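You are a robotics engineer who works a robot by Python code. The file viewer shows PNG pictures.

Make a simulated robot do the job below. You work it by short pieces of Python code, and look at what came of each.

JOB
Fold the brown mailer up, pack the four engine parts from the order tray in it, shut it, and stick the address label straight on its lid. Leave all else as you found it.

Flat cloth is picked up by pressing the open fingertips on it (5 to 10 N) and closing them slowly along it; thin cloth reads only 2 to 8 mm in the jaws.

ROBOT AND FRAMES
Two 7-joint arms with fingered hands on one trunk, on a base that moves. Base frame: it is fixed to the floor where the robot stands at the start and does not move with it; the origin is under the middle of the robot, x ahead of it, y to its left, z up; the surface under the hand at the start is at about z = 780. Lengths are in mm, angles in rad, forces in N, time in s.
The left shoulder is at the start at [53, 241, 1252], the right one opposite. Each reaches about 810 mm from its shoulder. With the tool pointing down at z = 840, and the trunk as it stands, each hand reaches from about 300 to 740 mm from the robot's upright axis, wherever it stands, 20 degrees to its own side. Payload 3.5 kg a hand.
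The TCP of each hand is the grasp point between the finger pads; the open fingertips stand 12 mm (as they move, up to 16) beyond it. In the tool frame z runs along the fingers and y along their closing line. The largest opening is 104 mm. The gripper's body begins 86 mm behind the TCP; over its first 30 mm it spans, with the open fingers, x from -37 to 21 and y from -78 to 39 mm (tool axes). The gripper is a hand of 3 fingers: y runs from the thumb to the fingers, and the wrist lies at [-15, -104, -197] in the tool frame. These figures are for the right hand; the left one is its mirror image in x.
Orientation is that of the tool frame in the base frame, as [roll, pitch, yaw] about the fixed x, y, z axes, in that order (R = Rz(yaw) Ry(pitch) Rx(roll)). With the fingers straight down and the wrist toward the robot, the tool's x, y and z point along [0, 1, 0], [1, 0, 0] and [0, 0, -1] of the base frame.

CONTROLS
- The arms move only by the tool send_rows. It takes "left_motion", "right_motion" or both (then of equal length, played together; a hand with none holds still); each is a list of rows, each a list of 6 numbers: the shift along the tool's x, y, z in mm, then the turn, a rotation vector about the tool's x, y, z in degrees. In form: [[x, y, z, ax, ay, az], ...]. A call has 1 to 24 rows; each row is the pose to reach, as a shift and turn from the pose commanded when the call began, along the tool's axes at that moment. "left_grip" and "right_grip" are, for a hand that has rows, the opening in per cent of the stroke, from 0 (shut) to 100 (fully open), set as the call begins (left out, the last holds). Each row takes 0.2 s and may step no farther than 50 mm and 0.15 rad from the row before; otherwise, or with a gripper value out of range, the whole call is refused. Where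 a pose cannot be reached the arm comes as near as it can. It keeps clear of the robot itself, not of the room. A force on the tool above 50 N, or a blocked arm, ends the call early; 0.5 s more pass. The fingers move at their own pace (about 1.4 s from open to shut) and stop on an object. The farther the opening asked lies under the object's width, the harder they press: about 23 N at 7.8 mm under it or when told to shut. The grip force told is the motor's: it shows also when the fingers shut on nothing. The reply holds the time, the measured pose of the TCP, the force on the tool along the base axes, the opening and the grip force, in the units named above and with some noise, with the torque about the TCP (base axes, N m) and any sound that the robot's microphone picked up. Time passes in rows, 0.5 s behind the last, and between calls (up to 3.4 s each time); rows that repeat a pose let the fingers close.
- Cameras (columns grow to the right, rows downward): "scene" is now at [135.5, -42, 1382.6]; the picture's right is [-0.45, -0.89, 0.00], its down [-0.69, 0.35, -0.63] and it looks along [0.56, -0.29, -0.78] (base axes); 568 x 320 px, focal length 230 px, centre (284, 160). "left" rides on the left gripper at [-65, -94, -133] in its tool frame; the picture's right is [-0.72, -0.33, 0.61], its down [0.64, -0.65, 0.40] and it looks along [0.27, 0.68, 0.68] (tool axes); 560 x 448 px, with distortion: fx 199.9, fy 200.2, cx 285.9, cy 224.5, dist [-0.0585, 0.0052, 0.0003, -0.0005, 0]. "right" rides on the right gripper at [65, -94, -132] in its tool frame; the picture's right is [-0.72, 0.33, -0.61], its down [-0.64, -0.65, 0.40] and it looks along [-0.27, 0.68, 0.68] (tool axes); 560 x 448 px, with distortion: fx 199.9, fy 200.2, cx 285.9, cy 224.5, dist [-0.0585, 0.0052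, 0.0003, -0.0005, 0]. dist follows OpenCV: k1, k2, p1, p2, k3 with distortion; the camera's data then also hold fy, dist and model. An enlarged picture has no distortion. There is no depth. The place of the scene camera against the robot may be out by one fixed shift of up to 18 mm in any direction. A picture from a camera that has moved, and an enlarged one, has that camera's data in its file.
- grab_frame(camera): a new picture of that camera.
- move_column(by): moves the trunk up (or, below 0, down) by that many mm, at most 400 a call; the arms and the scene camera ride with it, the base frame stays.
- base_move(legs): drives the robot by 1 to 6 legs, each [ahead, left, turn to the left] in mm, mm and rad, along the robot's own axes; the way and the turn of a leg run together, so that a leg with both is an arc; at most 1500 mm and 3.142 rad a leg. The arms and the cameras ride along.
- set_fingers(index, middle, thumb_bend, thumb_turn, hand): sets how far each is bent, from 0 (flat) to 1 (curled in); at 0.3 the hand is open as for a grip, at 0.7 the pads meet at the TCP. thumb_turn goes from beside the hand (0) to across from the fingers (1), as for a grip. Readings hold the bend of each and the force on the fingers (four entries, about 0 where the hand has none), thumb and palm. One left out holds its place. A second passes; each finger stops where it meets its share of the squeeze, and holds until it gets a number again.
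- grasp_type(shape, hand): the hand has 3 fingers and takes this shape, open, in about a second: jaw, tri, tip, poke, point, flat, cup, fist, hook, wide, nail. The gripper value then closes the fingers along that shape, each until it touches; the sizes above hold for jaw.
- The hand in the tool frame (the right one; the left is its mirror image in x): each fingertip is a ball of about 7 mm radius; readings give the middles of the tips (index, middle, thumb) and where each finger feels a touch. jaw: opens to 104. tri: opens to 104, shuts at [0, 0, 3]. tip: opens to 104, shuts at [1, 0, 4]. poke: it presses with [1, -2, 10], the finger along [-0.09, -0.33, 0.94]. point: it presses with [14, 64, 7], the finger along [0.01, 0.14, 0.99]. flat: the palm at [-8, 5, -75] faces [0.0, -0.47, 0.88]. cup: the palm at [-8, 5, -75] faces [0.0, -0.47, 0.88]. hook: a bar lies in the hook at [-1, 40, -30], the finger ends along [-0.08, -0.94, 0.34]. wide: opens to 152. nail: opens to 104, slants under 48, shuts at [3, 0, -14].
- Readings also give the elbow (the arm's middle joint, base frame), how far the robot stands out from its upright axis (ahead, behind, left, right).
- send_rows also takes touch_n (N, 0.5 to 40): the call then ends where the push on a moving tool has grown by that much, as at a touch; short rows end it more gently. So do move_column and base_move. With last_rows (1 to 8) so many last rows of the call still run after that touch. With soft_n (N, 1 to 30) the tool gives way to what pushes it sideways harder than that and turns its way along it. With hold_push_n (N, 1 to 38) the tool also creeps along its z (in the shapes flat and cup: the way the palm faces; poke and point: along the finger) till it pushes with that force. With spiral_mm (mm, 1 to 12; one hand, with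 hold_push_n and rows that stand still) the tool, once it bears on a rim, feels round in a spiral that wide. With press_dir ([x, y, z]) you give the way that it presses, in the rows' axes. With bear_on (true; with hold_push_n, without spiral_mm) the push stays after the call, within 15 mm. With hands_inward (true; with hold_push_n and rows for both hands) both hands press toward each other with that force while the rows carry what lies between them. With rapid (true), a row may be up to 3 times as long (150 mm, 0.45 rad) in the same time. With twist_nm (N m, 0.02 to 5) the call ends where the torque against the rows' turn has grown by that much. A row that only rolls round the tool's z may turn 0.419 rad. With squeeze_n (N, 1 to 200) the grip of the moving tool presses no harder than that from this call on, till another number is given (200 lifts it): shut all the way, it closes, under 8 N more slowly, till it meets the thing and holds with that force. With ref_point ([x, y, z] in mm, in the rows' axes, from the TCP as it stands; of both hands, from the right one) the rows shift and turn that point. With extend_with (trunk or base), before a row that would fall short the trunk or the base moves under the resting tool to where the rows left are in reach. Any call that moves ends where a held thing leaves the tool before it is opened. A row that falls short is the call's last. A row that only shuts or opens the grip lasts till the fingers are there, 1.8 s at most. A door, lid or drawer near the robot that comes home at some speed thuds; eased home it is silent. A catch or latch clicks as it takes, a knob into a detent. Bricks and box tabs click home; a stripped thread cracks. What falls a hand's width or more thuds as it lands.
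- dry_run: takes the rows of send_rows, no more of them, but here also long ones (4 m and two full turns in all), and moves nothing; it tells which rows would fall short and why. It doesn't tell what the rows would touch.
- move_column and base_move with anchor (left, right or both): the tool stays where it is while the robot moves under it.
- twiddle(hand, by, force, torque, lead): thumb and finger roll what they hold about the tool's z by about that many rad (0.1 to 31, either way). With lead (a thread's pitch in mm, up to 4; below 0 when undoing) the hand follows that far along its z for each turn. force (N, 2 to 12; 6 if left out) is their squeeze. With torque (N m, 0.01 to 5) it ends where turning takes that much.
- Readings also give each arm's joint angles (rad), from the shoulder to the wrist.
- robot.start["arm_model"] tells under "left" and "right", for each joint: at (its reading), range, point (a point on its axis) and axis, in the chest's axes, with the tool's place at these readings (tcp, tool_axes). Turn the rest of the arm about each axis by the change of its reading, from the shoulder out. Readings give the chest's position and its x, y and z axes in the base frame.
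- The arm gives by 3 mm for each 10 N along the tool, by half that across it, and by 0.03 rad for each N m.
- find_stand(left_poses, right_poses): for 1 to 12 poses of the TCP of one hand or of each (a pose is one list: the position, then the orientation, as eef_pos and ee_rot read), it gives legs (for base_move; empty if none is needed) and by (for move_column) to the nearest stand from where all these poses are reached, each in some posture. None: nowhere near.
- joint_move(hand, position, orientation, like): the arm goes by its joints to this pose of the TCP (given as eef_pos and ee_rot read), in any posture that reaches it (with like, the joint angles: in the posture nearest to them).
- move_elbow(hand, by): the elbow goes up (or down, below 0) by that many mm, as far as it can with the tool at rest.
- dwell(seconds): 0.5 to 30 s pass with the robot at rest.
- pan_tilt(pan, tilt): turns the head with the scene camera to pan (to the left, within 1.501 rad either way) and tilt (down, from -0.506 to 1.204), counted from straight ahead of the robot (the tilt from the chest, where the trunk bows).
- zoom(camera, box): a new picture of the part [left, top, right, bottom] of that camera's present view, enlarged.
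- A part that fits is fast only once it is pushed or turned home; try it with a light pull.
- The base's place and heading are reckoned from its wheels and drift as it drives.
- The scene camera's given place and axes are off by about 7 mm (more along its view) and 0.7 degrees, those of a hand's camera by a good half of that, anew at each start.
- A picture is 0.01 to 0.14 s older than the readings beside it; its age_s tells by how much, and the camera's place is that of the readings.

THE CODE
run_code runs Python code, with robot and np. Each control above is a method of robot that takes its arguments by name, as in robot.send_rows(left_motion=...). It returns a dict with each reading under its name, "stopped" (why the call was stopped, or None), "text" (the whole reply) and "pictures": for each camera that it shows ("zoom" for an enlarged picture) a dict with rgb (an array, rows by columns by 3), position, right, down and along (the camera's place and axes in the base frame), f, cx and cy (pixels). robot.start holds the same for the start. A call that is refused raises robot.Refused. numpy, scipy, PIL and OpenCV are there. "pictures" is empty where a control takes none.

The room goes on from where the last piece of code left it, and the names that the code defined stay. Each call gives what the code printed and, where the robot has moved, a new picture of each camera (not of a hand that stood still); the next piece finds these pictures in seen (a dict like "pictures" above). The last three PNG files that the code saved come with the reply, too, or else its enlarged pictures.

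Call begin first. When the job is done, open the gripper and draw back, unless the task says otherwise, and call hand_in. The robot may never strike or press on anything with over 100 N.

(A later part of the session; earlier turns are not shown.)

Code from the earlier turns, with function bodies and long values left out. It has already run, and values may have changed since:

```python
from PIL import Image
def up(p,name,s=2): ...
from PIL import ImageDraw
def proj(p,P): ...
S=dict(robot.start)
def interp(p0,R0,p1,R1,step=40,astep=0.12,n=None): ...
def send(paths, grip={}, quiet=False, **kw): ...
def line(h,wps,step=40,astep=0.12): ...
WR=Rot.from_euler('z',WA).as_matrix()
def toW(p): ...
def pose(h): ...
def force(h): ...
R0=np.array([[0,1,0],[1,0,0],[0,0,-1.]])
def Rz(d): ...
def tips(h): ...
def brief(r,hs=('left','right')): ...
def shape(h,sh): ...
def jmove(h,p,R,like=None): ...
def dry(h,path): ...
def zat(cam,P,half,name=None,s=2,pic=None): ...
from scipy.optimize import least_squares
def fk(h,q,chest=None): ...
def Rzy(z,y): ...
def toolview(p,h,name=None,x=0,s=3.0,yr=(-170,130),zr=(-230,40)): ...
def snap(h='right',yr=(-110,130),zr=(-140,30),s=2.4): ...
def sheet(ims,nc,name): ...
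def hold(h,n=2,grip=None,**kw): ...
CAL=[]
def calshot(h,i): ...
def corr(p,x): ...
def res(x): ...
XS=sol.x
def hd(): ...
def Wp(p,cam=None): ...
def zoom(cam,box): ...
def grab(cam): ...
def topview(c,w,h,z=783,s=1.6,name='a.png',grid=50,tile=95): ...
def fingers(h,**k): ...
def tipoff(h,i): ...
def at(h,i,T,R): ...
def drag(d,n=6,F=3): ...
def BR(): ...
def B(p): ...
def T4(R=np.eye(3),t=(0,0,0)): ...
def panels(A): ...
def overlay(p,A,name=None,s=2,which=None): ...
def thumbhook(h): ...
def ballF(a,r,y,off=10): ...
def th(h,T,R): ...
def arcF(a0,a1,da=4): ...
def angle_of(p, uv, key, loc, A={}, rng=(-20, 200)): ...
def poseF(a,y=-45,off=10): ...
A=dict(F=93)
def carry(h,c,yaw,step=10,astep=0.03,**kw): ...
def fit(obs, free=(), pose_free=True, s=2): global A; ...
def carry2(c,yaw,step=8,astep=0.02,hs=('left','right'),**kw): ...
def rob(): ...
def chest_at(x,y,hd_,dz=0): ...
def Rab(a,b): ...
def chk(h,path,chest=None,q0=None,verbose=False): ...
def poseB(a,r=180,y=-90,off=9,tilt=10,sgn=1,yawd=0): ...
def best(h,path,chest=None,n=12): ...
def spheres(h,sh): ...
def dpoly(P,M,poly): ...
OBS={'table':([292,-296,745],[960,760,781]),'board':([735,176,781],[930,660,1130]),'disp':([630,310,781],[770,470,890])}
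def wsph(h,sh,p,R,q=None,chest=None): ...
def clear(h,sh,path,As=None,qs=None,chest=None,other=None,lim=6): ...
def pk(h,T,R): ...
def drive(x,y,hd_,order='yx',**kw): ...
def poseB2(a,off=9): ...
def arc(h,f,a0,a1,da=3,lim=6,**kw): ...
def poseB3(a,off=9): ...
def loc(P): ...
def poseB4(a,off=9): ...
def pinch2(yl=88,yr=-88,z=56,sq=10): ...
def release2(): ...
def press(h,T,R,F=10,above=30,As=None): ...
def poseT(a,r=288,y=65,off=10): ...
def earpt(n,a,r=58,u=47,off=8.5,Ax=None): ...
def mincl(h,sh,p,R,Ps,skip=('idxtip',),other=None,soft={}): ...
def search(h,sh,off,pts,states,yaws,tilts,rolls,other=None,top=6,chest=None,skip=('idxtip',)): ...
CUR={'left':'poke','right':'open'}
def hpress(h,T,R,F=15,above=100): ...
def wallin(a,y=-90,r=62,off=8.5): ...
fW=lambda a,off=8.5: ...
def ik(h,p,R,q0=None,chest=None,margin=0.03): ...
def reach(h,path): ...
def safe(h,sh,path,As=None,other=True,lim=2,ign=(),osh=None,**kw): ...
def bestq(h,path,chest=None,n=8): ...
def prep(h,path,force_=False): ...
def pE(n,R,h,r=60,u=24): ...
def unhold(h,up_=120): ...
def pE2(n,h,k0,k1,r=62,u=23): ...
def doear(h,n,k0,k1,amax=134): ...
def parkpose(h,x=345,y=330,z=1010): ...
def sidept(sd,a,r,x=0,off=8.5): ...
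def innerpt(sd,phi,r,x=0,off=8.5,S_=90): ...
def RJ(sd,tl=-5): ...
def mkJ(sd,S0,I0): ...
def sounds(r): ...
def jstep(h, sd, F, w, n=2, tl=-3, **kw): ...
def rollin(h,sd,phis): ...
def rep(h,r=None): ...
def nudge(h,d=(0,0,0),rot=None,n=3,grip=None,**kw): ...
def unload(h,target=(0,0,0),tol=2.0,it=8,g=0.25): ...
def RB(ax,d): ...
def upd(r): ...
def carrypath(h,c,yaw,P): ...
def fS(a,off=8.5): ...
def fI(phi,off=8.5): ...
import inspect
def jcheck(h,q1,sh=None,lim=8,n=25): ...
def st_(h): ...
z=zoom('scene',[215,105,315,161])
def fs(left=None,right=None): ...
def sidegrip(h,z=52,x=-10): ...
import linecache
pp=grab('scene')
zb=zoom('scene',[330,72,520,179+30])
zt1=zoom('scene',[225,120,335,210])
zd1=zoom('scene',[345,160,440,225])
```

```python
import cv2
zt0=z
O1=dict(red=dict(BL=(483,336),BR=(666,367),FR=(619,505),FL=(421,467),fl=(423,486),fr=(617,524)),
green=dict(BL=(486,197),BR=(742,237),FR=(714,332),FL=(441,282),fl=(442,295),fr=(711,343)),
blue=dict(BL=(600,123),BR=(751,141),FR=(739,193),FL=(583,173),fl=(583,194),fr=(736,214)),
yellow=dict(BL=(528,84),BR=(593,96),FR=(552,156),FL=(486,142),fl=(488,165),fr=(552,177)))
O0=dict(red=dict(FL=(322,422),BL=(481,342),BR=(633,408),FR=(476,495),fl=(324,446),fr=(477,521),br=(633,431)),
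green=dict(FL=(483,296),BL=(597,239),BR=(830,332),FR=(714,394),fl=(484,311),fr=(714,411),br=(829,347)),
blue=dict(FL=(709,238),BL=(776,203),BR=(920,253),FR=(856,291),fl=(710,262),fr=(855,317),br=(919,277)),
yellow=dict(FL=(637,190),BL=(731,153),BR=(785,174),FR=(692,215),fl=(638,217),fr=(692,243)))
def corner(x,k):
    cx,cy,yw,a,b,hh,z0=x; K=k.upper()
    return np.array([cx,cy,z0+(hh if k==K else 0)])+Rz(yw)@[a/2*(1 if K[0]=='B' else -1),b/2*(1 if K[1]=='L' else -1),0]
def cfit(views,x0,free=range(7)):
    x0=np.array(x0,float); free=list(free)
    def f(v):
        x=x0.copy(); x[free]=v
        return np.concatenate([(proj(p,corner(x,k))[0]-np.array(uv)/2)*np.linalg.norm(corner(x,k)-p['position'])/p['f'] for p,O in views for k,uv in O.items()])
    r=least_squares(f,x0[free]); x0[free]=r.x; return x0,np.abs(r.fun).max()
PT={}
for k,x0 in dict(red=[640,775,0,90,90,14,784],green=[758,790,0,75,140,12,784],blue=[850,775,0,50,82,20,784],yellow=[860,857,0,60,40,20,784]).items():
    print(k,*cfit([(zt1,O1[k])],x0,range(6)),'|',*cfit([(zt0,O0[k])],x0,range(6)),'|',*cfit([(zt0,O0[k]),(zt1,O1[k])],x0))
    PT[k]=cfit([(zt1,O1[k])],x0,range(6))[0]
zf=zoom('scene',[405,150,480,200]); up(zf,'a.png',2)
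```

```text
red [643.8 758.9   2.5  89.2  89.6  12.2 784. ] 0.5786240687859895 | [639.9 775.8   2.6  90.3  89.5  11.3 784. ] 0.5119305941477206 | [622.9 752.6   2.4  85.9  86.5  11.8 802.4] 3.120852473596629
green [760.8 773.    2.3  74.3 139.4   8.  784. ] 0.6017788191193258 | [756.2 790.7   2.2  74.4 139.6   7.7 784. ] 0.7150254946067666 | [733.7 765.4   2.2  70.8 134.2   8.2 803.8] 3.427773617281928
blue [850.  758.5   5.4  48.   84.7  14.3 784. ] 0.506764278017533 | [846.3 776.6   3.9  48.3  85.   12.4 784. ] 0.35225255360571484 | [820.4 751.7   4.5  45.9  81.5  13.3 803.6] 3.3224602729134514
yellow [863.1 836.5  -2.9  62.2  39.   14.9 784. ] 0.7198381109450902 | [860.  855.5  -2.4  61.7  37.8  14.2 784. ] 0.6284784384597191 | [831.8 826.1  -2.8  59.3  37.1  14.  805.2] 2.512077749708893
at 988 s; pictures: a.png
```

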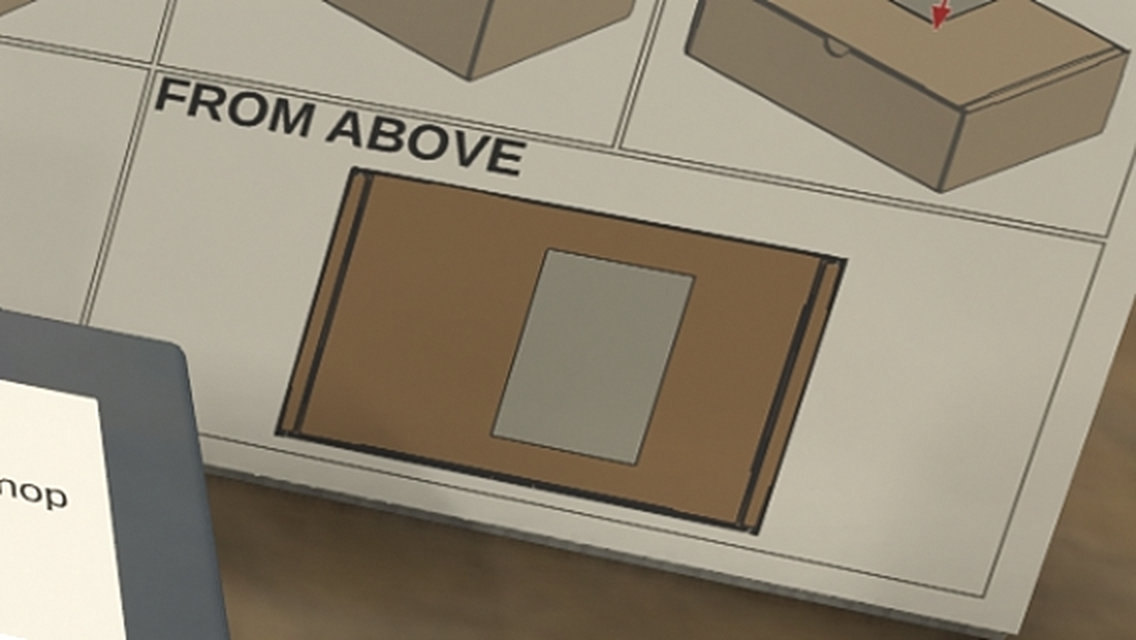

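```python
Hm=cv2.getPerspectiveTransform(np.float32([(353,168),(847,259),(758,534),(276,434)]),np.float32([(83,126),(83,-126),(-83,-126),(-83,126)]))
Lc=cv2.perspectiveTransform(np.float32([[(548,248),(696,277),(636,465),(492,436)]]),Hm)[0]; print(Lc,Lc.mean(0))
h='left'
for k in PT:
    x=PT[k]; R=Rz(x[2])@R0; P=np.array([x[0],x[1],795.])
    print(k,chk(h,[(P+[0,0,60],R),(P,R)])[:2]); print(dry(h,[(P+[0,0,100],R),(P,R)])[:420])
```

```text
[[ 57.7  17.6]
 [ 57.  -57.9]
 [-57.6 -57.5]
 [-57.8  17. ]] [ -0.2 -20.2]
red (np.float64(0.0), np.float64(0.84))
every row is in reach
left fingertips at the last pose, as now bent (base frame): [[933.0, 299.0, 791.0], [938.0, 315.0, 791.0], [888.0, 317.0, 792.0]]
green (np.float64(52.4), np.float64(0.16))
left hand would fall short: row 1, 2 (row 1: the arm is stretched; short by 31.0 mm and 0.07 rad; the last pose is in reach with the trunk moved by -200.0 mm; with extend_with the robot looks for a place from which the rows are in reach)
left fingertips at the last pose, as now bent (base frame): [[1049.0, 278.0, 791.0], [1054.0, 294.0, 791.0], [1004.0, 296.0, 792.0]]
blue (np.float64(145.0), np.float64(0.16))
left hand would fall short: row 1, 2 (row 1: the arm is stretched; short by 125.0 mm and 0.262 rad; no clear posture reaches the last pose from here; it does with the base 100.0 mm ahead and 0.0 to the left and the trunk moved by -150.0; with extend_with the robot looks for a place from which the rows are in reach)
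left fingertips at the last pose, as now bent (base frame): [[1130.0, 239.0, 791.0], [1135.0, 256.0, 79
yellow (np.float64(161.7), np.float64(0.16))
left hand would fall short: row 1, 2 (row 1: the arm is stretched; short by 149.0 mm and 0.244 rad; no clear posture reaches the last pose from here; it does with the base 200.0 mm ahead and 0.0 to the left and the trunk moved by -150.0; with extend_with the robot looks for a place from which the rows are in reach)
left fingertips at the last pose, as now bent (base frame): [[1164.0, 307.0, 791.0], [1171.0, 323.0, 79
at 988 s; pictures: scene
```

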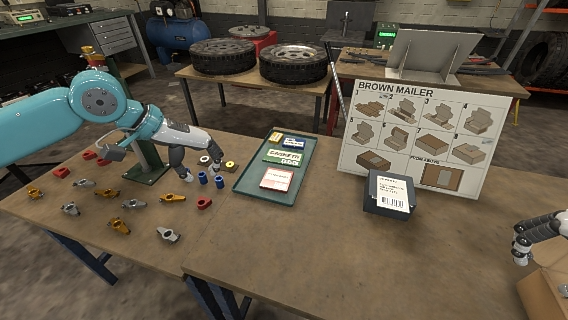

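```python
ch=chest_at(25,630,-45)
for k in PT:
    x=PT[k]; R=Rz(x[2])@R0; P=np.array([x[0],x[1],795.])
    o=bestq(h,[(P+[0,0,60],R),(P,R)],chest=ch); print(k,[(a[0],a[1],np.round(a[2][-1],2).tolist()) for a in o[:1]])
r=upd(robot.base_move(legs=[[0,0,float(np.radians(-45))]])); print(r['stopped'],rob())
drive(25,630,-45,order='d')
r=upd(robot.pan_tilt(pan=0.95,tilt=0.7))
print(pose('left')[0],pose('right')[0])
```

```text
red [(np.float64(0.0), np.float64(0.32), [0.64, 1.69, -1.27, 2.08, 0.39, -0.9, 1.93])]
green [(np.float64(0.0), np.float64(0.82), [0.53, 1.53, -0.94, 1.59, 0.73, -0.72, 1.42])]
blue [(np.float64(0.0), np.float64(1.03), [0.73, 1.19, -0.75, 1.06, 0.84, -0.82, 0.9])]
yellow [(np.float64(0.0), np.float64(0.79), [0.62, 1.23, -0.62, 0.83, 1.24, -0.64, 0.31])]
None [-25.9 555.1 -45.3]
drive None [ 22.5 630.3 -45. ] [522.0, 240.0, 597.0, 605.0]
[565.2 513.8 973.2] [116.6 142.8 998.8]
at 994 s; pictures: scene, right, left
```

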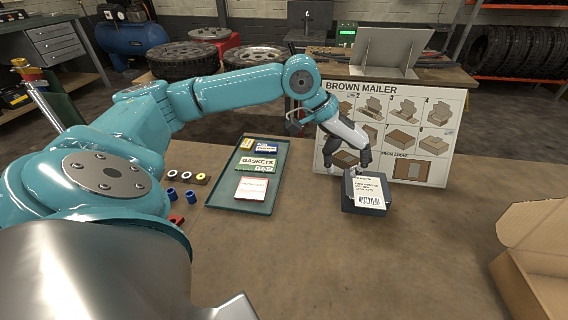

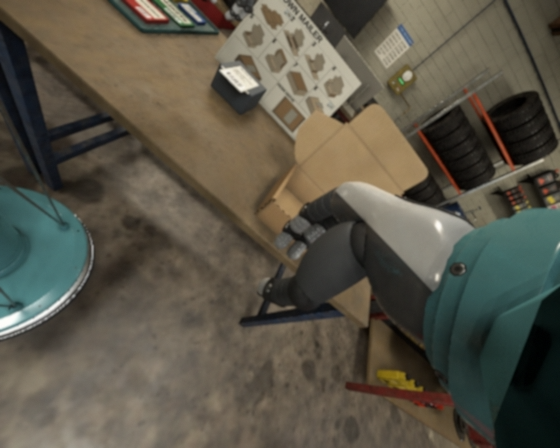

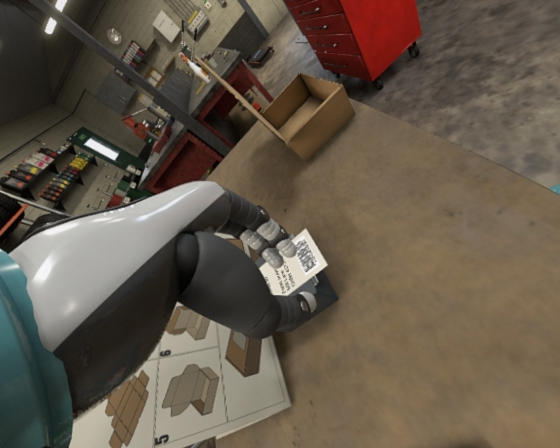

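```python
from scipy.ndimage import gaussian_filter, map_coordinates
from scipy.optimize import minimize
OBS.update(stand=([430,1050,740],[900,1500,1300]),bits=([280,905,700],[850,1500,800]))
def csegs(x):
    c=lambda k:corner(x,k)
    return [(c('FL'),c('FR')),(c('FR'),c('BR')),(c('BR'),c('BL')),(c('BL'),c('FL')),(c('fl'),c('fr')),(c('fl'),c('FL')),(c('fr'),c('FR'))]
def drawsegs(pic,segs,name=None,s=2,im=None,col=(0,255,0)):
    im=im or Image.fromarray(pic['rgb']).resize((pic['rgb'].shape[1]*s,pic['rgb'].shape[0]*s),Image.LANCZOS); d=ImageDraw.Draw(im)
    for a,b in segs:
        uv=proj(pic,np.linspace(a,b,6))*s; d.line([tuple(u) for u in uv],fill=col)
    if name: im.save(name)
    return im
COL=dict(red=lambda r,g,b:(r>1.25*g)&(r>1.25*b)&(abs(g-b)<0.16*r)&(r>70),green=lambda r,g,b:(g>1.2*r)&(g>1.22*b)&(g>40),blue=lambda r,g,b:(b>1.45*r)&(b>1.35*g)&(b>45),yellow=lambda r,g,b:(r>2.3*b)&(g>1.9*b)&(r>80))
def pfit(k,x0=None,free=(0,1,2),pic=None,half=48):
    x0=np.array(PT[k] if x0 is None else x0,float); pic=pic or zat('scene',np.array([x0[0],x0[1],x0[6]]),half)
    I=pic['rgb'].astype(float); m=COL[k](I[...,0],I[...,1],I[...,2]).astype(np.uint8); m=cv2.morphologyEx(m,cv2.MORPH_OPEN,np.ones((2,2),np.uint8))
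    n,lab,stt,cen=cv2.connectedComponentsWithStats(m); c0=proj(pic,[x0[0],x0[1],x0[6]])[0]
    i=max(range(1,n),key=lambda i:stt[i,4]/(1+(np.linalg.norm(cen[i]-c0)/100)**2)); vv,uu=np.where(lab==i); P=np.c_[uu,vv]+0.0
    an=np.linspace(0,2*np.pi,48,endpoint=False); D=np.c_[np.cos(an),np.sin(an)]; sup=(P@D.T).max(0); free=list(free)
    def f(v):
        x=x0.copy(); x[free]=v[:-1]; U=proj(pic,[corner(x,c) for c in('FL','FR','BL','BR','fl','fr','bl','br')]); return np.r_[(U@D.T).max(0)+v[-1]-sup,v[-1]]
    r=least_squares(f,np.r_[x0[free],0],loss='soft_l1'); x0[free]=r.x[:-1]; print(k,x0,'res',np.abs(r.fun).max().round(1),r.x[-1].round(1)); return x0,pic
zt=zat('scene',np.array([760,790,790]),50); im=None
for k in PT:
    PT[k],_=pfit(k,pic=zt); im=drawsegs(zt,csegs(PT[k]),'a.png',im=im)
```

```text
red [676.2 772.9 -26.2  89.2  89.6  12.2 784. ] res 43.0 -27.9
green [758.9 787.5   2.   74.3 139.4   8.  784. ] res 1.0 -0.1
blue [848.  773.1   4.5  48.   84.7  14.3 784. ] res 1.1 -1.1
yellow [861.6 851.7  -4.7  62.2  39.   14.9 784. ] res 2.0 -2.0
at 994 s; pictures: a.png
```

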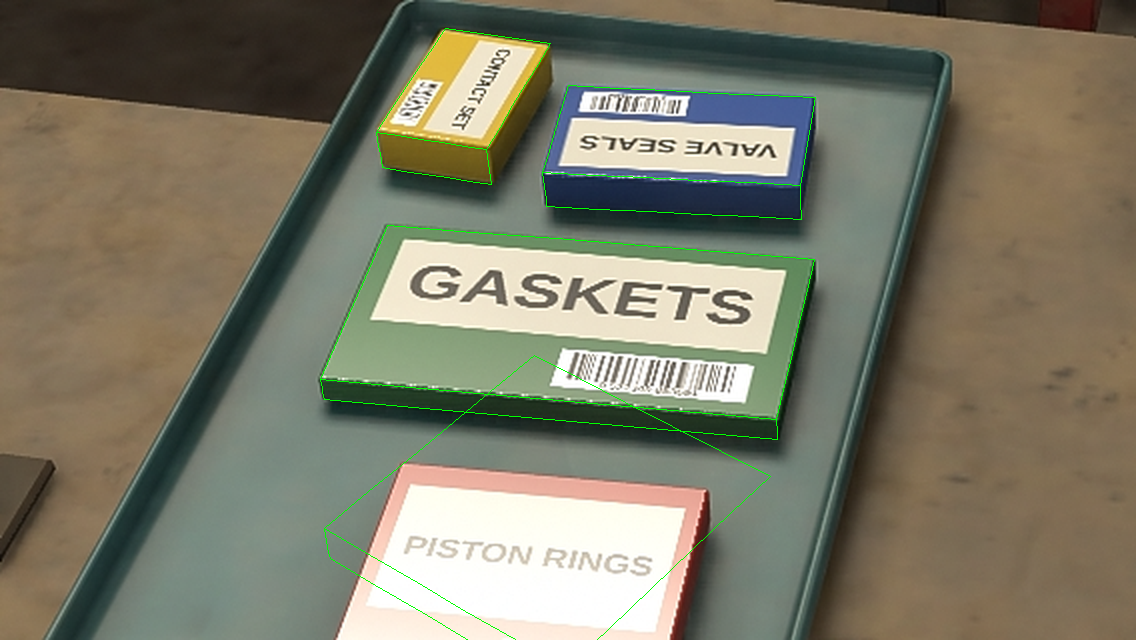

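```python
PT['red'][:3]=[641.9,773.4,2.3]
h='left'
def graspR(k): return Rz(PT[k][2])@R0
def over(k,z=60,extra=12):
    x=PT[k]; R=graspR(k); P=np.array([x[0],x[1],x[6]+11.5]); g=min(100,(x[3]+extra)/1.04)
    hold(h,1,g,squeeze_n=200); CUR[h]=float(g)
    pl=line(h,[(np.r_[P[:2],max(pose(h)[0][2]-30,900)],R),(P+[0,0,z],R)],step=35); w,m,qs=chk(h,pl); print(w,m,'elbow',fk(h,qs[-1])[2][3])
    safe(h,CUR[h],pl)
    return P,R
P,R=over('green',z=30)
print(tips(h),S['left_elbow'] and toW(S['left_elbow']))
zz=zat('scene',P,50); im=drawsegs(zz,csegs(PT['green'])); d=ImageDraw.Draw(im)
for t in tips(h):
    u,v=proj(zz,t)[0]*2; d.ellipse([u-5,v-5,u+5,v+5],outline=(255,0,0))
im.save('a.png')
```

```text
0.0 0.43 elbow [ 473.2  949.2 1174.8]
[[808.4 785.4 819.9]
 [807.1 802.1 819.1]
 [707.2 788.  821.2]] [ 473.1  952.1 1173.7]
at 999 s; pictures: scene, left, a.png
```

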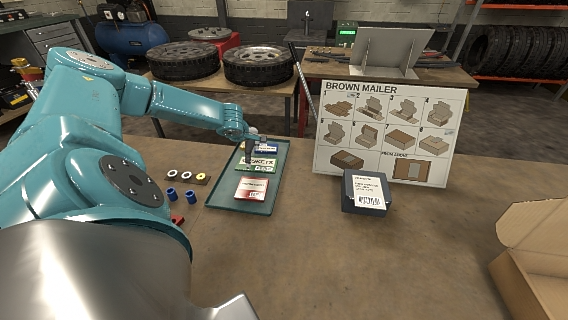

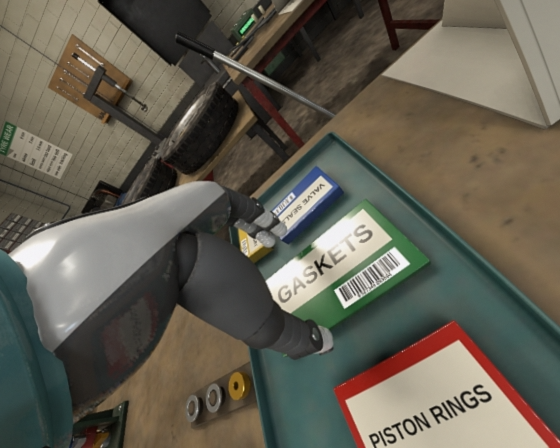

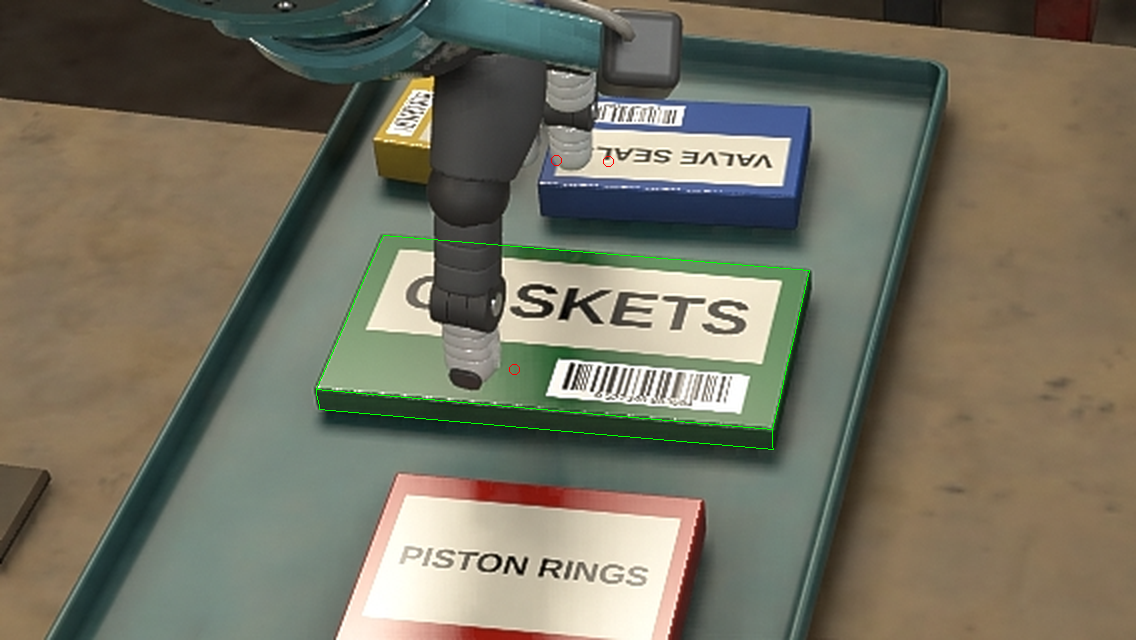

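```python
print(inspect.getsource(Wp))
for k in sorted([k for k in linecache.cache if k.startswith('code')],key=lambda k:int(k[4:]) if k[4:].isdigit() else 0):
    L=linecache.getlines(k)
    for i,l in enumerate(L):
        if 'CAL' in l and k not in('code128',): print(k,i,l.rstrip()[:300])
print(CAL if 'CAL' in globals() else None)
```

```text
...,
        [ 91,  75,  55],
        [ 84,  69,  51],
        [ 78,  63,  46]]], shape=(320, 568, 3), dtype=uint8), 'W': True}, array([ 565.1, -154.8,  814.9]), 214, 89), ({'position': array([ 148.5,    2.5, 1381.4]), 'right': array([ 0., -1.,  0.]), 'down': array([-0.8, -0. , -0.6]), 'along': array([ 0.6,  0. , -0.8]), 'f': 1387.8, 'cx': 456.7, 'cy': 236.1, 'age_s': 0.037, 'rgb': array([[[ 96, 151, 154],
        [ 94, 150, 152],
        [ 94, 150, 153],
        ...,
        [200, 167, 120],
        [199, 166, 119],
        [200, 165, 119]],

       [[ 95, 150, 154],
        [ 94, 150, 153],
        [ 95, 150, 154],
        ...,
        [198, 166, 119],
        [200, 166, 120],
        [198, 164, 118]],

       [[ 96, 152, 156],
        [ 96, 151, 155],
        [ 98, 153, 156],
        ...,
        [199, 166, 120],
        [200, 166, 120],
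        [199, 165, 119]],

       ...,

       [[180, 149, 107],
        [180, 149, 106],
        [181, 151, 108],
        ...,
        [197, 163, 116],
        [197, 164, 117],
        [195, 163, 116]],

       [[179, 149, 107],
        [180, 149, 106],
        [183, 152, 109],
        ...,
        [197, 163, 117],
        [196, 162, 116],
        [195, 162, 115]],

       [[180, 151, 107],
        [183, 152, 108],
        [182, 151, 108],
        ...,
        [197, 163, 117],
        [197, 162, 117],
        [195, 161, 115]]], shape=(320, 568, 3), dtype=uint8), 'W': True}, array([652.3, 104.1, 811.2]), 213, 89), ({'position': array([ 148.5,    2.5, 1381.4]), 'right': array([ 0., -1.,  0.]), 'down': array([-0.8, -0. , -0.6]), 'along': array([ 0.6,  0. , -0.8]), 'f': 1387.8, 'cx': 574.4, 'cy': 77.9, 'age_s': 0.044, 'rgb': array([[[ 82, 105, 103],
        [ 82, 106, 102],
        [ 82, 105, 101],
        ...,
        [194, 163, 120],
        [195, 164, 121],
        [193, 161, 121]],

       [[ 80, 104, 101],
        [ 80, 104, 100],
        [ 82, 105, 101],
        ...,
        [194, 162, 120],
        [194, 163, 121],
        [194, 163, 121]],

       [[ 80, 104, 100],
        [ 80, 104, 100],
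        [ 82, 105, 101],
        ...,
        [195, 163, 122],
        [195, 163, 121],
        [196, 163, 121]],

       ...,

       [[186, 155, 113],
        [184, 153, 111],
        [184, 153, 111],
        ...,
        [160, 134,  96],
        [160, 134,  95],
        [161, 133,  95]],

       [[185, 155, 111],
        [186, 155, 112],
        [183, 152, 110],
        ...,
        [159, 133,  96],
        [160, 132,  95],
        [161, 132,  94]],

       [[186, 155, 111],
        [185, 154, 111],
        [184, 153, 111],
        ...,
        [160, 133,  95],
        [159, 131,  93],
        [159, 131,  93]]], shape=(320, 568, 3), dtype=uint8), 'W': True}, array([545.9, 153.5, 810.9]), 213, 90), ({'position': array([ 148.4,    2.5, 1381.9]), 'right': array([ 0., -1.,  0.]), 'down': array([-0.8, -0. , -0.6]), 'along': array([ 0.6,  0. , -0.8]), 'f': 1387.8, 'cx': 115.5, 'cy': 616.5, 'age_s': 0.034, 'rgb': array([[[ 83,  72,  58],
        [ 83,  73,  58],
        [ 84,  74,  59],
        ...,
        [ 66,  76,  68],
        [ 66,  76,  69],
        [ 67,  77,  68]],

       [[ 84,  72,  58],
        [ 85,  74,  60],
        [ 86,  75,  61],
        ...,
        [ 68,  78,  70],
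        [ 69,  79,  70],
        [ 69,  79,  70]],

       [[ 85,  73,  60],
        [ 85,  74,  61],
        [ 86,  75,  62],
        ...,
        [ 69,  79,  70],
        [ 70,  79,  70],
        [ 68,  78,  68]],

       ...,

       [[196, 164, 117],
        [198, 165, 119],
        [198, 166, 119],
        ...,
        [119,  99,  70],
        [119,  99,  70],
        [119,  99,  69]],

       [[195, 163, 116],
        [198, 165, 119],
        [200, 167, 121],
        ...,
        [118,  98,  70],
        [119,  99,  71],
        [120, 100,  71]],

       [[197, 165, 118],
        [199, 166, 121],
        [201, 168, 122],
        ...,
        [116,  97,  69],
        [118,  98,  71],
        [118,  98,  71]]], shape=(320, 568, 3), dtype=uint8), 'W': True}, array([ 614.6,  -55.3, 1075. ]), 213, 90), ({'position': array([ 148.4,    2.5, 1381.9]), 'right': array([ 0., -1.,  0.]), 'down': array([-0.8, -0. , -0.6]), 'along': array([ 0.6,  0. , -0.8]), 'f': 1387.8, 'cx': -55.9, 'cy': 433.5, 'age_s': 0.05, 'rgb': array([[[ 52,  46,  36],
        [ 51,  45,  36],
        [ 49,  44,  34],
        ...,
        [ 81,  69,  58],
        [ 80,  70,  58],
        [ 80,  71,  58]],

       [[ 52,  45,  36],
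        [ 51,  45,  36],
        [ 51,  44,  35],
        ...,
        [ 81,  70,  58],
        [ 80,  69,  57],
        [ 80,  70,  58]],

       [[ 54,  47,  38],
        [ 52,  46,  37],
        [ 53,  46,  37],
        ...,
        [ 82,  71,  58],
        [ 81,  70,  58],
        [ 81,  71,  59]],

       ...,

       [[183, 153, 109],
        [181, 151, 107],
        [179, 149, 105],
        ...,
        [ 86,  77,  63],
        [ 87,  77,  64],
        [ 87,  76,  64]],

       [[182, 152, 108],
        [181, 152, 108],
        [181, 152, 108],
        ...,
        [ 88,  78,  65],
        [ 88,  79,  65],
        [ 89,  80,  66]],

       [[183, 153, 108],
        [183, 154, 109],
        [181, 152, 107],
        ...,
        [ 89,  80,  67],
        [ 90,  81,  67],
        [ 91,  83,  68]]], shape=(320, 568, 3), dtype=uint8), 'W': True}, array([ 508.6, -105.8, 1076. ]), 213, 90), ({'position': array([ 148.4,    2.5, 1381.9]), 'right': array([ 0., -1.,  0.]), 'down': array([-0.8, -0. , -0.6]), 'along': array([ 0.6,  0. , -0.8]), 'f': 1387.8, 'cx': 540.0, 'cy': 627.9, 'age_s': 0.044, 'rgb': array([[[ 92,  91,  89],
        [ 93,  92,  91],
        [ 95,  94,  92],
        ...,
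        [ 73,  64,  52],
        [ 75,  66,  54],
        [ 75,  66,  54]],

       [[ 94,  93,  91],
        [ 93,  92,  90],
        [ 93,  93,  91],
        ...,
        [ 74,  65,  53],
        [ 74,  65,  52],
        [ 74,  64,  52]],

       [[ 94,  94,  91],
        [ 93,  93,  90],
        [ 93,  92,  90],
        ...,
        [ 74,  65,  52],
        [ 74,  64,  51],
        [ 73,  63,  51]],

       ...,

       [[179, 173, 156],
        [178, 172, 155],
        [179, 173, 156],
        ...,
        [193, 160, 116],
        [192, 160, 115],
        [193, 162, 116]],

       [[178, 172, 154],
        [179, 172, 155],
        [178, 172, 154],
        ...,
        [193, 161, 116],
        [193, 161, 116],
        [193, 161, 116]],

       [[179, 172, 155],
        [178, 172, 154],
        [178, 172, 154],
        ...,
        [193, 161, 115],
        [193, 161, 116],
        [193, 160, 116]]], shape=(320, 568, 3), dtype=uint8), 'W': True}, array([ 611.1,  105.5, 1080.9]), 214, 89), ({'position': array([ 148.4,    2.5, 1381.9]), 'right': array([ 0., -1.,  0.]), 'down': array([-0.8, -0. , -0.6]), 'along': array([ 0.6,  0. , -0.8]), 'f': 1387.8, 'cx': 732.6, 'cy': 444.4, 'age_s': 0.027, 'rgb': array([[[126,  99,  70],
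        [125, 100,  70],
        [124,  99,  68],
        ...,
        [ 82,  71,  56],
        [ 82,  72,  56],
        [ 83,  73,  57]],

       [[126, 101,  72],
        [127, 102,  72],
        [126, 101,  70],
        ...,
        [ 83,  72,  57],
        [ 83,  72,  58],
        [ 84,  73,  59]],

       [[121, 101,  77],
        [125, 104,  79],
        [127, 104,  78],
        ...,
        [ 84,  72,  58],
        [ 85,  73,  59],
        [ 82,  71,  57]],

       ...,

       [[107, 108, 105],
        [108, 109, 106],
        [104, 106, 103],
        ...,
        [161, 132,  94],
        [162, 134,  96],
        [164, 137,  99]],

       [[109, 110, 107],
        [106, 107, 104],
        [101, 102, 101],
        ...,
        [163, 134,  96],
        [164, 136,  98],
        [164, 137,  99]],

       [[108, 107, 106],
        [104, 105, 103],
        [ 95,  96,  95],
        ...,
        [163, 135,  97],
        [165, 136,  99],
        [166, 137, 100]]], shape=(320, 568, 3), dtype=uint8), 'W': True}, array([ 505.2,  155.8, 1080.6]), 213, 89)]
at 999 s; pictures: none, as the robot has not moved
```

```python
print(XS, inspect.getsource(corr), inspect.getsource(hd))
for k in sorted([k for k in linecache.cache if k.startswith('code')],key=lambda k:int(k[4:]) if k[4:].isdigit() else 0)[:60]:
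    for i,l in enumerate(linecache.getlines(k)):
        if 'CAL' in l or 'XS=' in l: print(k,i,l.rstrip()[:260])
print([(np.round(c[0]['along'],2).tolist()) for c in CAL[::4]])
T=tips(h); pp=grab('scene')
z1=zat('scene',T[2]+[0,12,0],12,pic=pp); up(z1,'a.png',1); print(proj(z1,T[2]))
z2=zat('scene',T[0]+[0,12,0],12,pic=pp); up(z2,'b.png',1); print(proj(z2,T[0]))
```

```text
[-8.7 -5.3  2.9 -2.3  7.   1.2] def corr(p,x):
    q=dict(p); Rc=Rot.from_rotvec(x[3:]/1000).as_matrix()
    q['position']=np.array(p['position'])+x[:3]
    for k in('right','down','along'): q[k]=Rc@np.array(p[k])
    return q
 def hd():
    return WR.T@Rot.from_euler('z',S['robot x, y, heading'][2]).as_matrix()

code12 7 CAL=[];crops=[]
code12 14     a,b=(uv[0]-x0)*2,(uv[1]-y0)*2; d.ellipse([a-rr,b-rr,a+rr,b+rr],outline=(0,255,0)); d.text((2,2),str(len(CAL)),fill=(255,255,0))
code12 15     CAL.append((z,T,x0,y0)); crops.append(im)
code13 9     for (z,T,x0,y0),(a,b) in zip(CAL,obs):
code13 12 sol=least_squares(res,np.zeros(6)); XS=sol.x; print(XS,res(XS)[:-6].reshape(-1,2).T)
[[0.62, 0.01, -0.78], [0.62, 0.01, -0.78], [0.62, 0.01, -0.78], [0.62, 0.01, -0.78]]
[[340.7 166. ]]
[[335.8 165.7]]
at 999 s; pictures: a.png, b.png
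```

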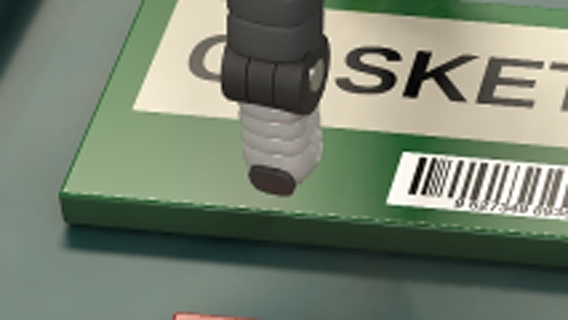

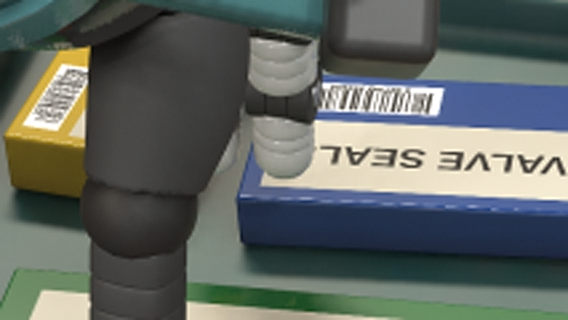

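```python
def Wp(p,cam=None):
    q=dict(p); q['position']=toW(p['position'])
    for k in('right','down','along'): q[k]=WR.T@np.array(p[k],float)
    if cam=='scene':
        rt=q['right']; Hd=Rz(np.degrees(np.arctan2(rt[0],-rt[1]))); q=corr(q,np.r_[Hd@XS[:3],Hd@XS[3:]])
    return q
def unW(p):   # redo an old picture's correction
    Hd=hd(); q=corr(p,-np.r_[Hd@XS[:3],Hd@XS[3:]]); rt=q['right']; H2=Rz(np.degrees(np.arctan2(rt[0],-rt[1]))); return corr(q,np.r_[H2@XS[:3],H2@XS[3:]])
print(proj(unW(z1),T[2]),proj(unW(z2),T[0]))
zt2=unW(zt); old=PT['green'].copy()
for k in('green','blue','yellow'): PT[k],_=pfit(k,pic=zt2)
PT['red'][:2]+=PT['green'][:2]-old[:2]
P,R=over('green',z=14)
zz=zat('scene',P,40); im=drawsegs(zz,csegs(PT['green'])); d=ImageDraw.Draw(im)
for t in tips(h):
    u,v=proj(zz,t)[0]*2; d.ellipse([u-5,v-5,u+5,v+5],outline=(255,0,0))
im.save('a.png'); print(tips(h))
```

```text
[[278.2 161.7]] [[279.2 161.6]]
green [759.7 774.4   2.3  74.3 139.4   8.  784. ] res 1.2 -0.4
blue [848.8 760.1   4.8  48.   84.7  14.3 784. ] res 1.2 -1.2
yellow [861.6 838.3  -4.7  62.2  39.   14.9 784. ] res 2.1 -2.1
0.0 0.76 elbow [ 478.7  942.5 1157.2]
[[811.8 770.4 807.7]
 [810.3 787.1 807. ]
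 [710.5 772.2 808.8]]
at 1001 s; pictures: scene, left, a.png
```

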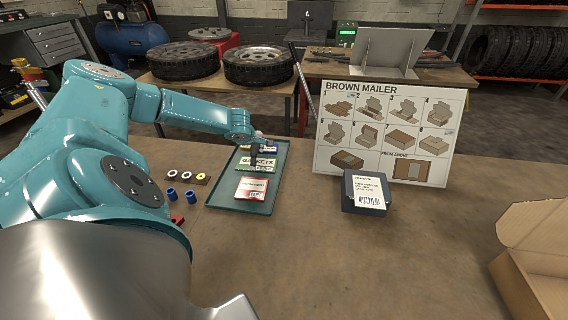

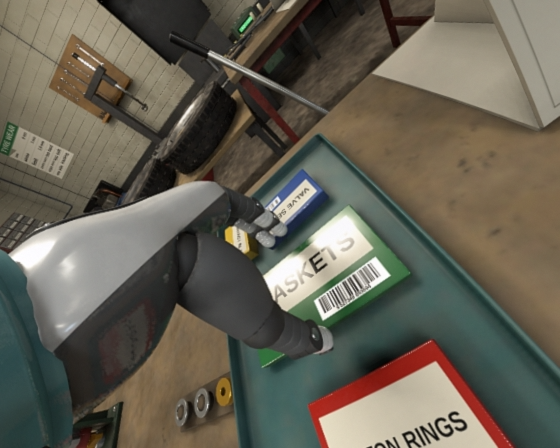

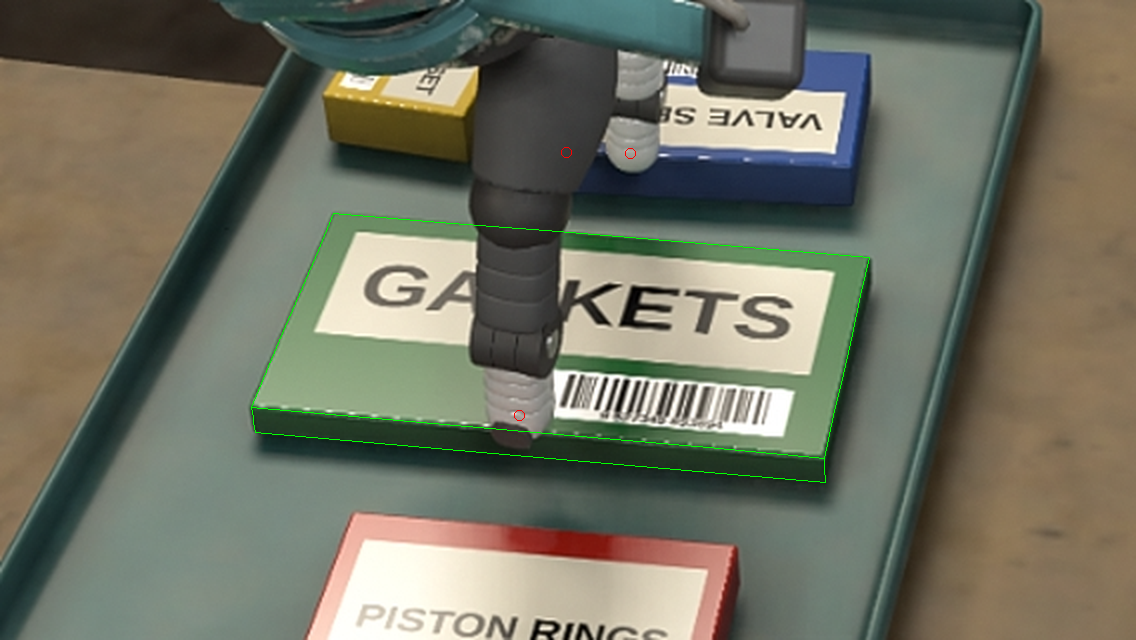

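```python
def pick(k,sq=12):
    x=PT[k]; p0,R=pose(h)
    r=send({h:interp(p0,R,np.r_[p0[:2],x[6]+6],R,step=3)},touch_n=2,quiet=True); T=tips(h)
    print('down',r['stopped'],pose(h)[0],T[:,2],force(h),S[h+'_finger forces'])
    if T[:,2].min()>x[6]+12: raise Exception('high touch')
    p0,R=pose(h); send({h:[(p0+[0,0,0.6],R)]*2},quiet=True)
    r=hold(h,6,0,squeeze_n=sq); print('shut',S[h+'_width'],S[h+'_finger forces'],force(h),tips(h)[:,2])
    p0,R=pose(h); GR[k]=p0.copy()
    r=send({h:interp(p0,R,p0+[0,0,40],R,step=8)},quiet=True); r=upd(robot.dwell(seconds=1.5)); print('lift',r['stopped'],S[h+'_width'],S[h+'_finger forces'],S[h+'_mean force'])
GR={}
r=upd(robot.dwell(seconds=1.5)); print('empty',S[h+'_mean force'])
pick('green')
zz=zat('scene',pose(h)[0],40,'a.png')
```

```text
empty [-0.31, 0.02, 0.07]
down stopped in row 7 (left hand): the force on the tool changed by as much as was asked; the commanded pose now lies on the row's line, as far along as the tool got [762.7 773.8 796.1] [792.7 792.1 793.5] [-0.9 -0.1  0.2] [0.0, 0.7, 0.0, 0.1, 0.0, 0.1]
shut 68.5 [8.0, 4.1, 0.1, 0.0, 11.3, 0.0] [-0.7  0.3  1. ] [791.9 792.2 792.5]
lift None 68.4 [7.9, 3.4, 0.0, 0.0, 11.4, 0.0] [0.03, -0.1, -0.53]
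at 1009 s; pictures: scene, left, a.png
```

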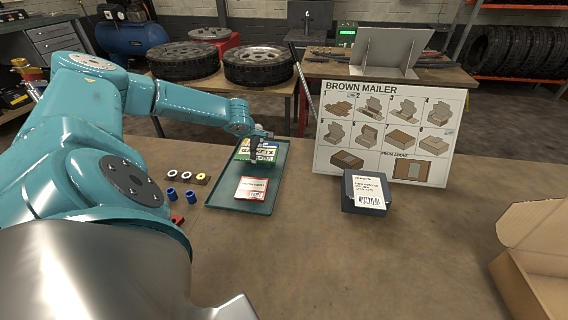

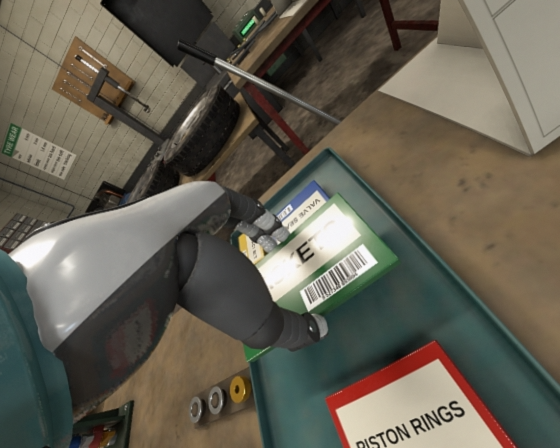

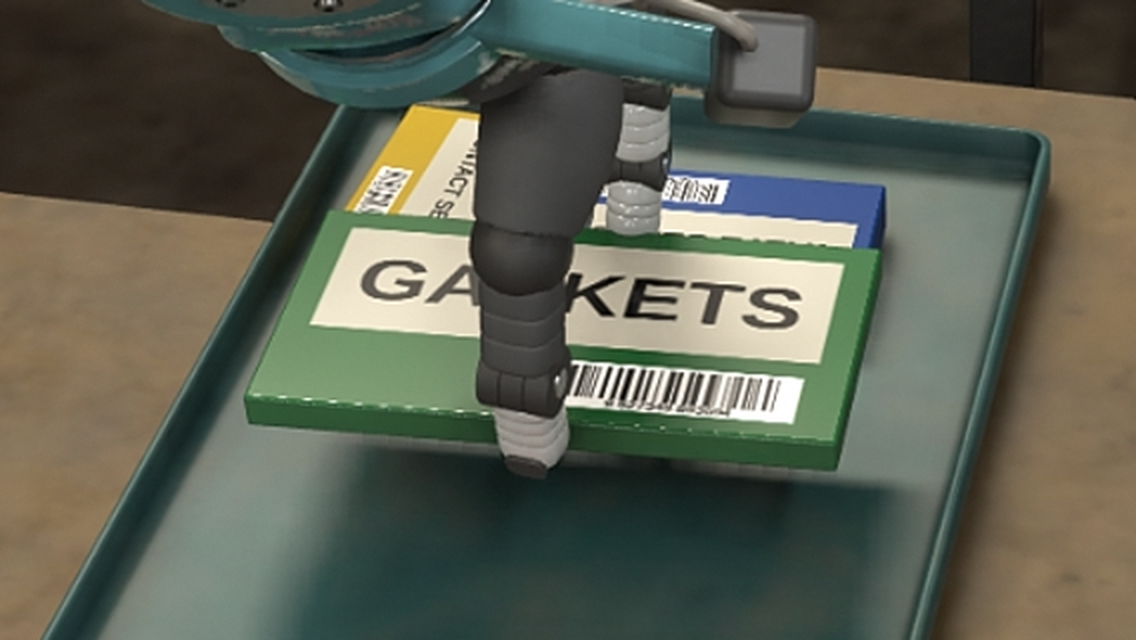

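```python
def tobox():
    p0,R=pose(h)
    safe(h,CUR[h],line(h,[(np.r_[p0[:2],900],None),(np.array([560,660,935.]),R0),(np.array([480,520,935.]),R0)],step=22))
    drive(-130,140,-45,order='d')
    upd(robot.pan_tilt(pan=0.55,tilt=0.85)); print(S[h+'_width'],pose(h)[0])
ch=chest_at(-130,140,-45)
print(chk(h,[(np.array([330,30,935.]),R0),(np.array([412,62,900.]),R0),(np.array([412,62,795.]),R0),(np.array([412,-45,795.]),R0)],ch)[:2])
tobox()
zz=zat('scene',B([0,0,60]),110); overlay(zz,A,'ov.png')
```

```text
(np.float64(0.1), np.float64(0.06))
DRY left hand would fall short: row 14, 15, 16, 17, 18, 19, 20, 21, 22 (row 14: joint 4 at its end (1 is at the shoulder); short by 16.0 mm and 0.0 rad; another posture of the arm reaches the last pose; with extend_with the robot looks for a place from which the rows are in reach)
left fingertips at the last pose, as now bent (base frame): [[723.0, 114.0, 933.0], [728.0, 130.0, 933.0], [645.0, 144.0, 934.0]]
UNSAFE left 23.1 0.03 {} 22
Traceback (most recent call last):
  File "code135", line 8, in <module>
    tobox()
    ~~~~~^^
  File "code135", line 3, in tobox
    safe(h,CUR[h],line(h,[(np.r_[p0[:2],900],None),(np.array([560,660,935.]),R0),(np.array([480,520,935.]),R0)],step=22))
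    ~~~~^^^^^^^^^^^^^^^^^^^^^^^^^^^^^^^^^^^^^^^^^^^^^^^^^^^^^^^^^^^^^^^^^^^^^^^^^^^^^^^^^^^^^^^^^^^^^^^^^^^^^^^^^^^^^^^^^
  File "code65", line 20, in safe
    if c or ((w>3 or m<0.1) and not reach(h,path)): print('UNSAFE',h,w,m,c,len(path)); raise Exception('unsafe path')
                                                                                       ^^^^^^^^^^^^^^^^^^^^^^^^^^^^^^
Exception: unsafe path
at 1009 s; pictures: scene
```

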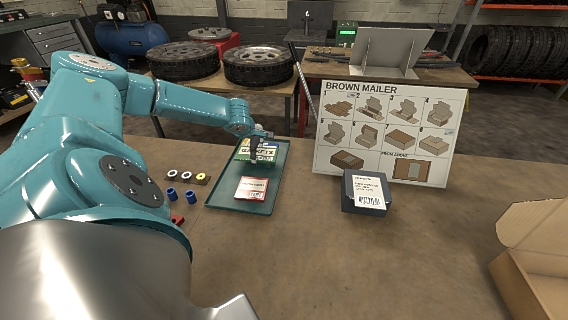

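```python
def drives(pts):
    r0=rob(); legs=[]; c=r0[:2]
    for q in pts:
        d=Rz(r0[2]).T@np.r_[np.array(q)-c,0]; legs.append([float(d[0]),float(d[1]),0.]); c=np.array(q,float)
    r=upd(robot.base_move(legs=legs)); print('drive',r['stopped'],rob()); return r
def tobox():
    p0,R=pose(h)
    safe(h,CUR[h],line(h,[(np.r_[p0[:2],900],None),(np.array([610,580,935.]),R0)],step=22))
    drives([(-190,480),(-190,120)])
    upd(robot.pan_tilt(pan=0.6,tilt=0.8)); print(S[h+'_width'],pose(h)[0])
ch=chest_at(-190,120,-45)
print(chk(h,[(np.array([398,70,935.]),R0),(np.array([412,62,900.]),R0),(np.array([412,62,795.]),R0),(np.array([412,-45,795.]),R0)],ch)[:2])
tobox()
zz=zat('scene',B([0,0,60]),110); overlay(zz,A,'ov.png')
```

```text
(np.float64(0.0), np.float64(0.26))
t=1010.4 stop=stopped in row 4 (left hand): the held thing left the tool; the commanded pose is now the measured one
  left: p=[762.5 774.2 887.8] z=[-0.0, 0.01, -1.0] y=[1.0, 0.04, -0.0] F=[0.5 0.4 0.4] w=33.5 gf=0.0 ff=[0.1, 0.1, 0.1, 0.0, 0.0, 0.0] ['stopped in row 4 (left hand): the held thing left the tool; the commanded pose is now the measured one']
Traceback (most recent call last):
  File "code136", line 13, in <module>
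    tobox()
    ~~~~~^^
  File "code136", line 8, in tobox
    safe(h,CUR[h],line(h,[(np.r_[p0[:2],900],None),(np.array([610,580,935.]),R0)],step=22))
    ~~~~^^^^^^^^^^^^^^^^^^^^^^^^^^^^^^^^^^^^^^^^^^^^^^^^^^^^^^^^^^^^^^^^^^^^^^^^^^^^^^^^^^^
  File "code65", line 22, in safe
    if 'out of reach' in r['text'] or (r['stopped'] and 'touch_n' not in kw): brief(r,[h]); raise Exception('move failed')
                                                                                            ^^^^^^^^^^^^^^^^^^^^^^^^^^^^^^
Exception: move failed
at 1011 s; pictures: scene, left
```

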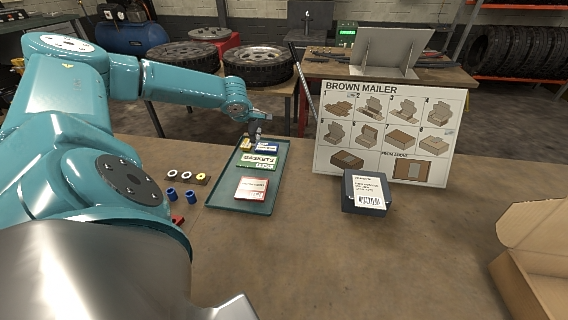

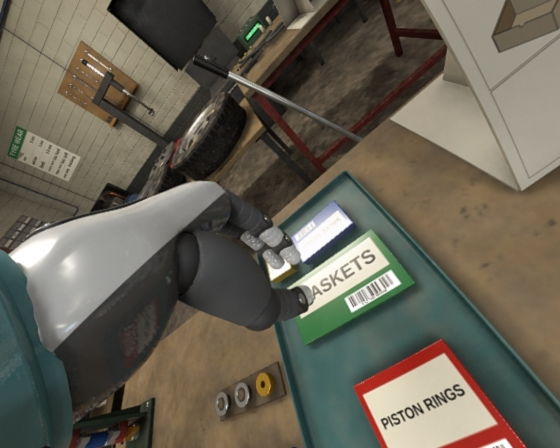

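```python
hold(h,2,85,squeeze_n=200); CUR[h]=85.
safe(h,85.,line(h,[(np.array([700,640,900.]),R0)],step=25))
zt=zat('scene',np.array([750,775,790]),58); im=None
for k in ('green','blue','yellow'):
    PT[k],_=pfit(k,pic=zt); im=drawsegs(zt,csegs(PT[k]),'a.png',im=im)
im=drawsegs(zt,csegs(PT['red']),'a.png',im=im)
x,_=pfit('green',free=(0,1,2,3,4,5),half=30)
```

```text
UNSAFE left 0.0 0.53 {'idx/board': (-1.9, 5), 'palm/board': (-1.0, 5)} 6
Traceback (most recent call last):
  File "code137", line 2, in <module>
    safe(h,85.,line(h,[(np.array([700,640,900.]),R0)],step=25))
    ~~~~^^^^^^^^^^^^^^^^^^^^^^^^^^^^^^^^^^^^^^^^^^^^^^^^^^^^^^^
  File "code65", line 20, in safe
    if c or ((w>3 or m<0.1) and not reach(h,path)): print('UNSAFE',h,w,m,c,len(path)); raise Exception('unsafe path')
                                                                                       ^^^^^^^^^^^^^^^^^^^^^^^^^^^^^^
Exception: unsafe path
at 1013 s; pictures: scene, left
```

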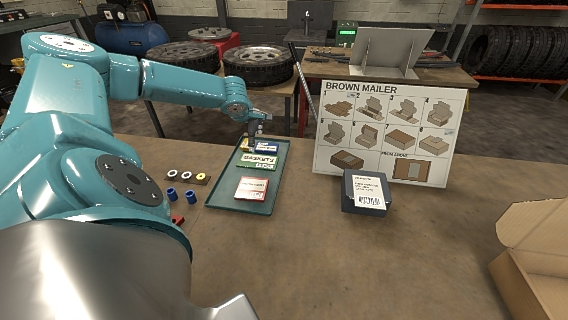

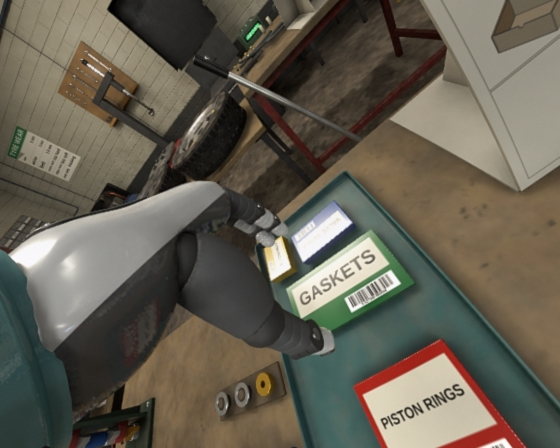

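```python
safe(h,85.,line(h,[(np.array([745,775,950.]),R0)],step=25))
zt=zat('scene',np.array([750,775,790]),58); im=None
for k in ('green','blue','yellow'):
    PT[k],_=pfit(k,pic=zt); im=drawsegs(zt,csegs(PT[k]),'a.png',im=im)
im=drawsegs(zt,csegs(PT['red']),'a.png',im=im)
x,_=pfit('green',free=(0,1,2,3,4,5),half=30)
```

```text
green [775.  774.8  -0.5  74.3 139.4   8.  784. ] res 1.8 -0.2
blue [852.3 759.8   2.2  48.   84.7  14.3 784. ] res 1.3 -1.3
yellow [860.7 837.2  -6.   62.2  39.   14.9 784. ] res 6.5 -2.2
green [774.8 774.7  -0.5  73.2 139.2   8.2 784. ] res 1.5 0.9
at 1014 s; pictures: scene, left, a.png
```

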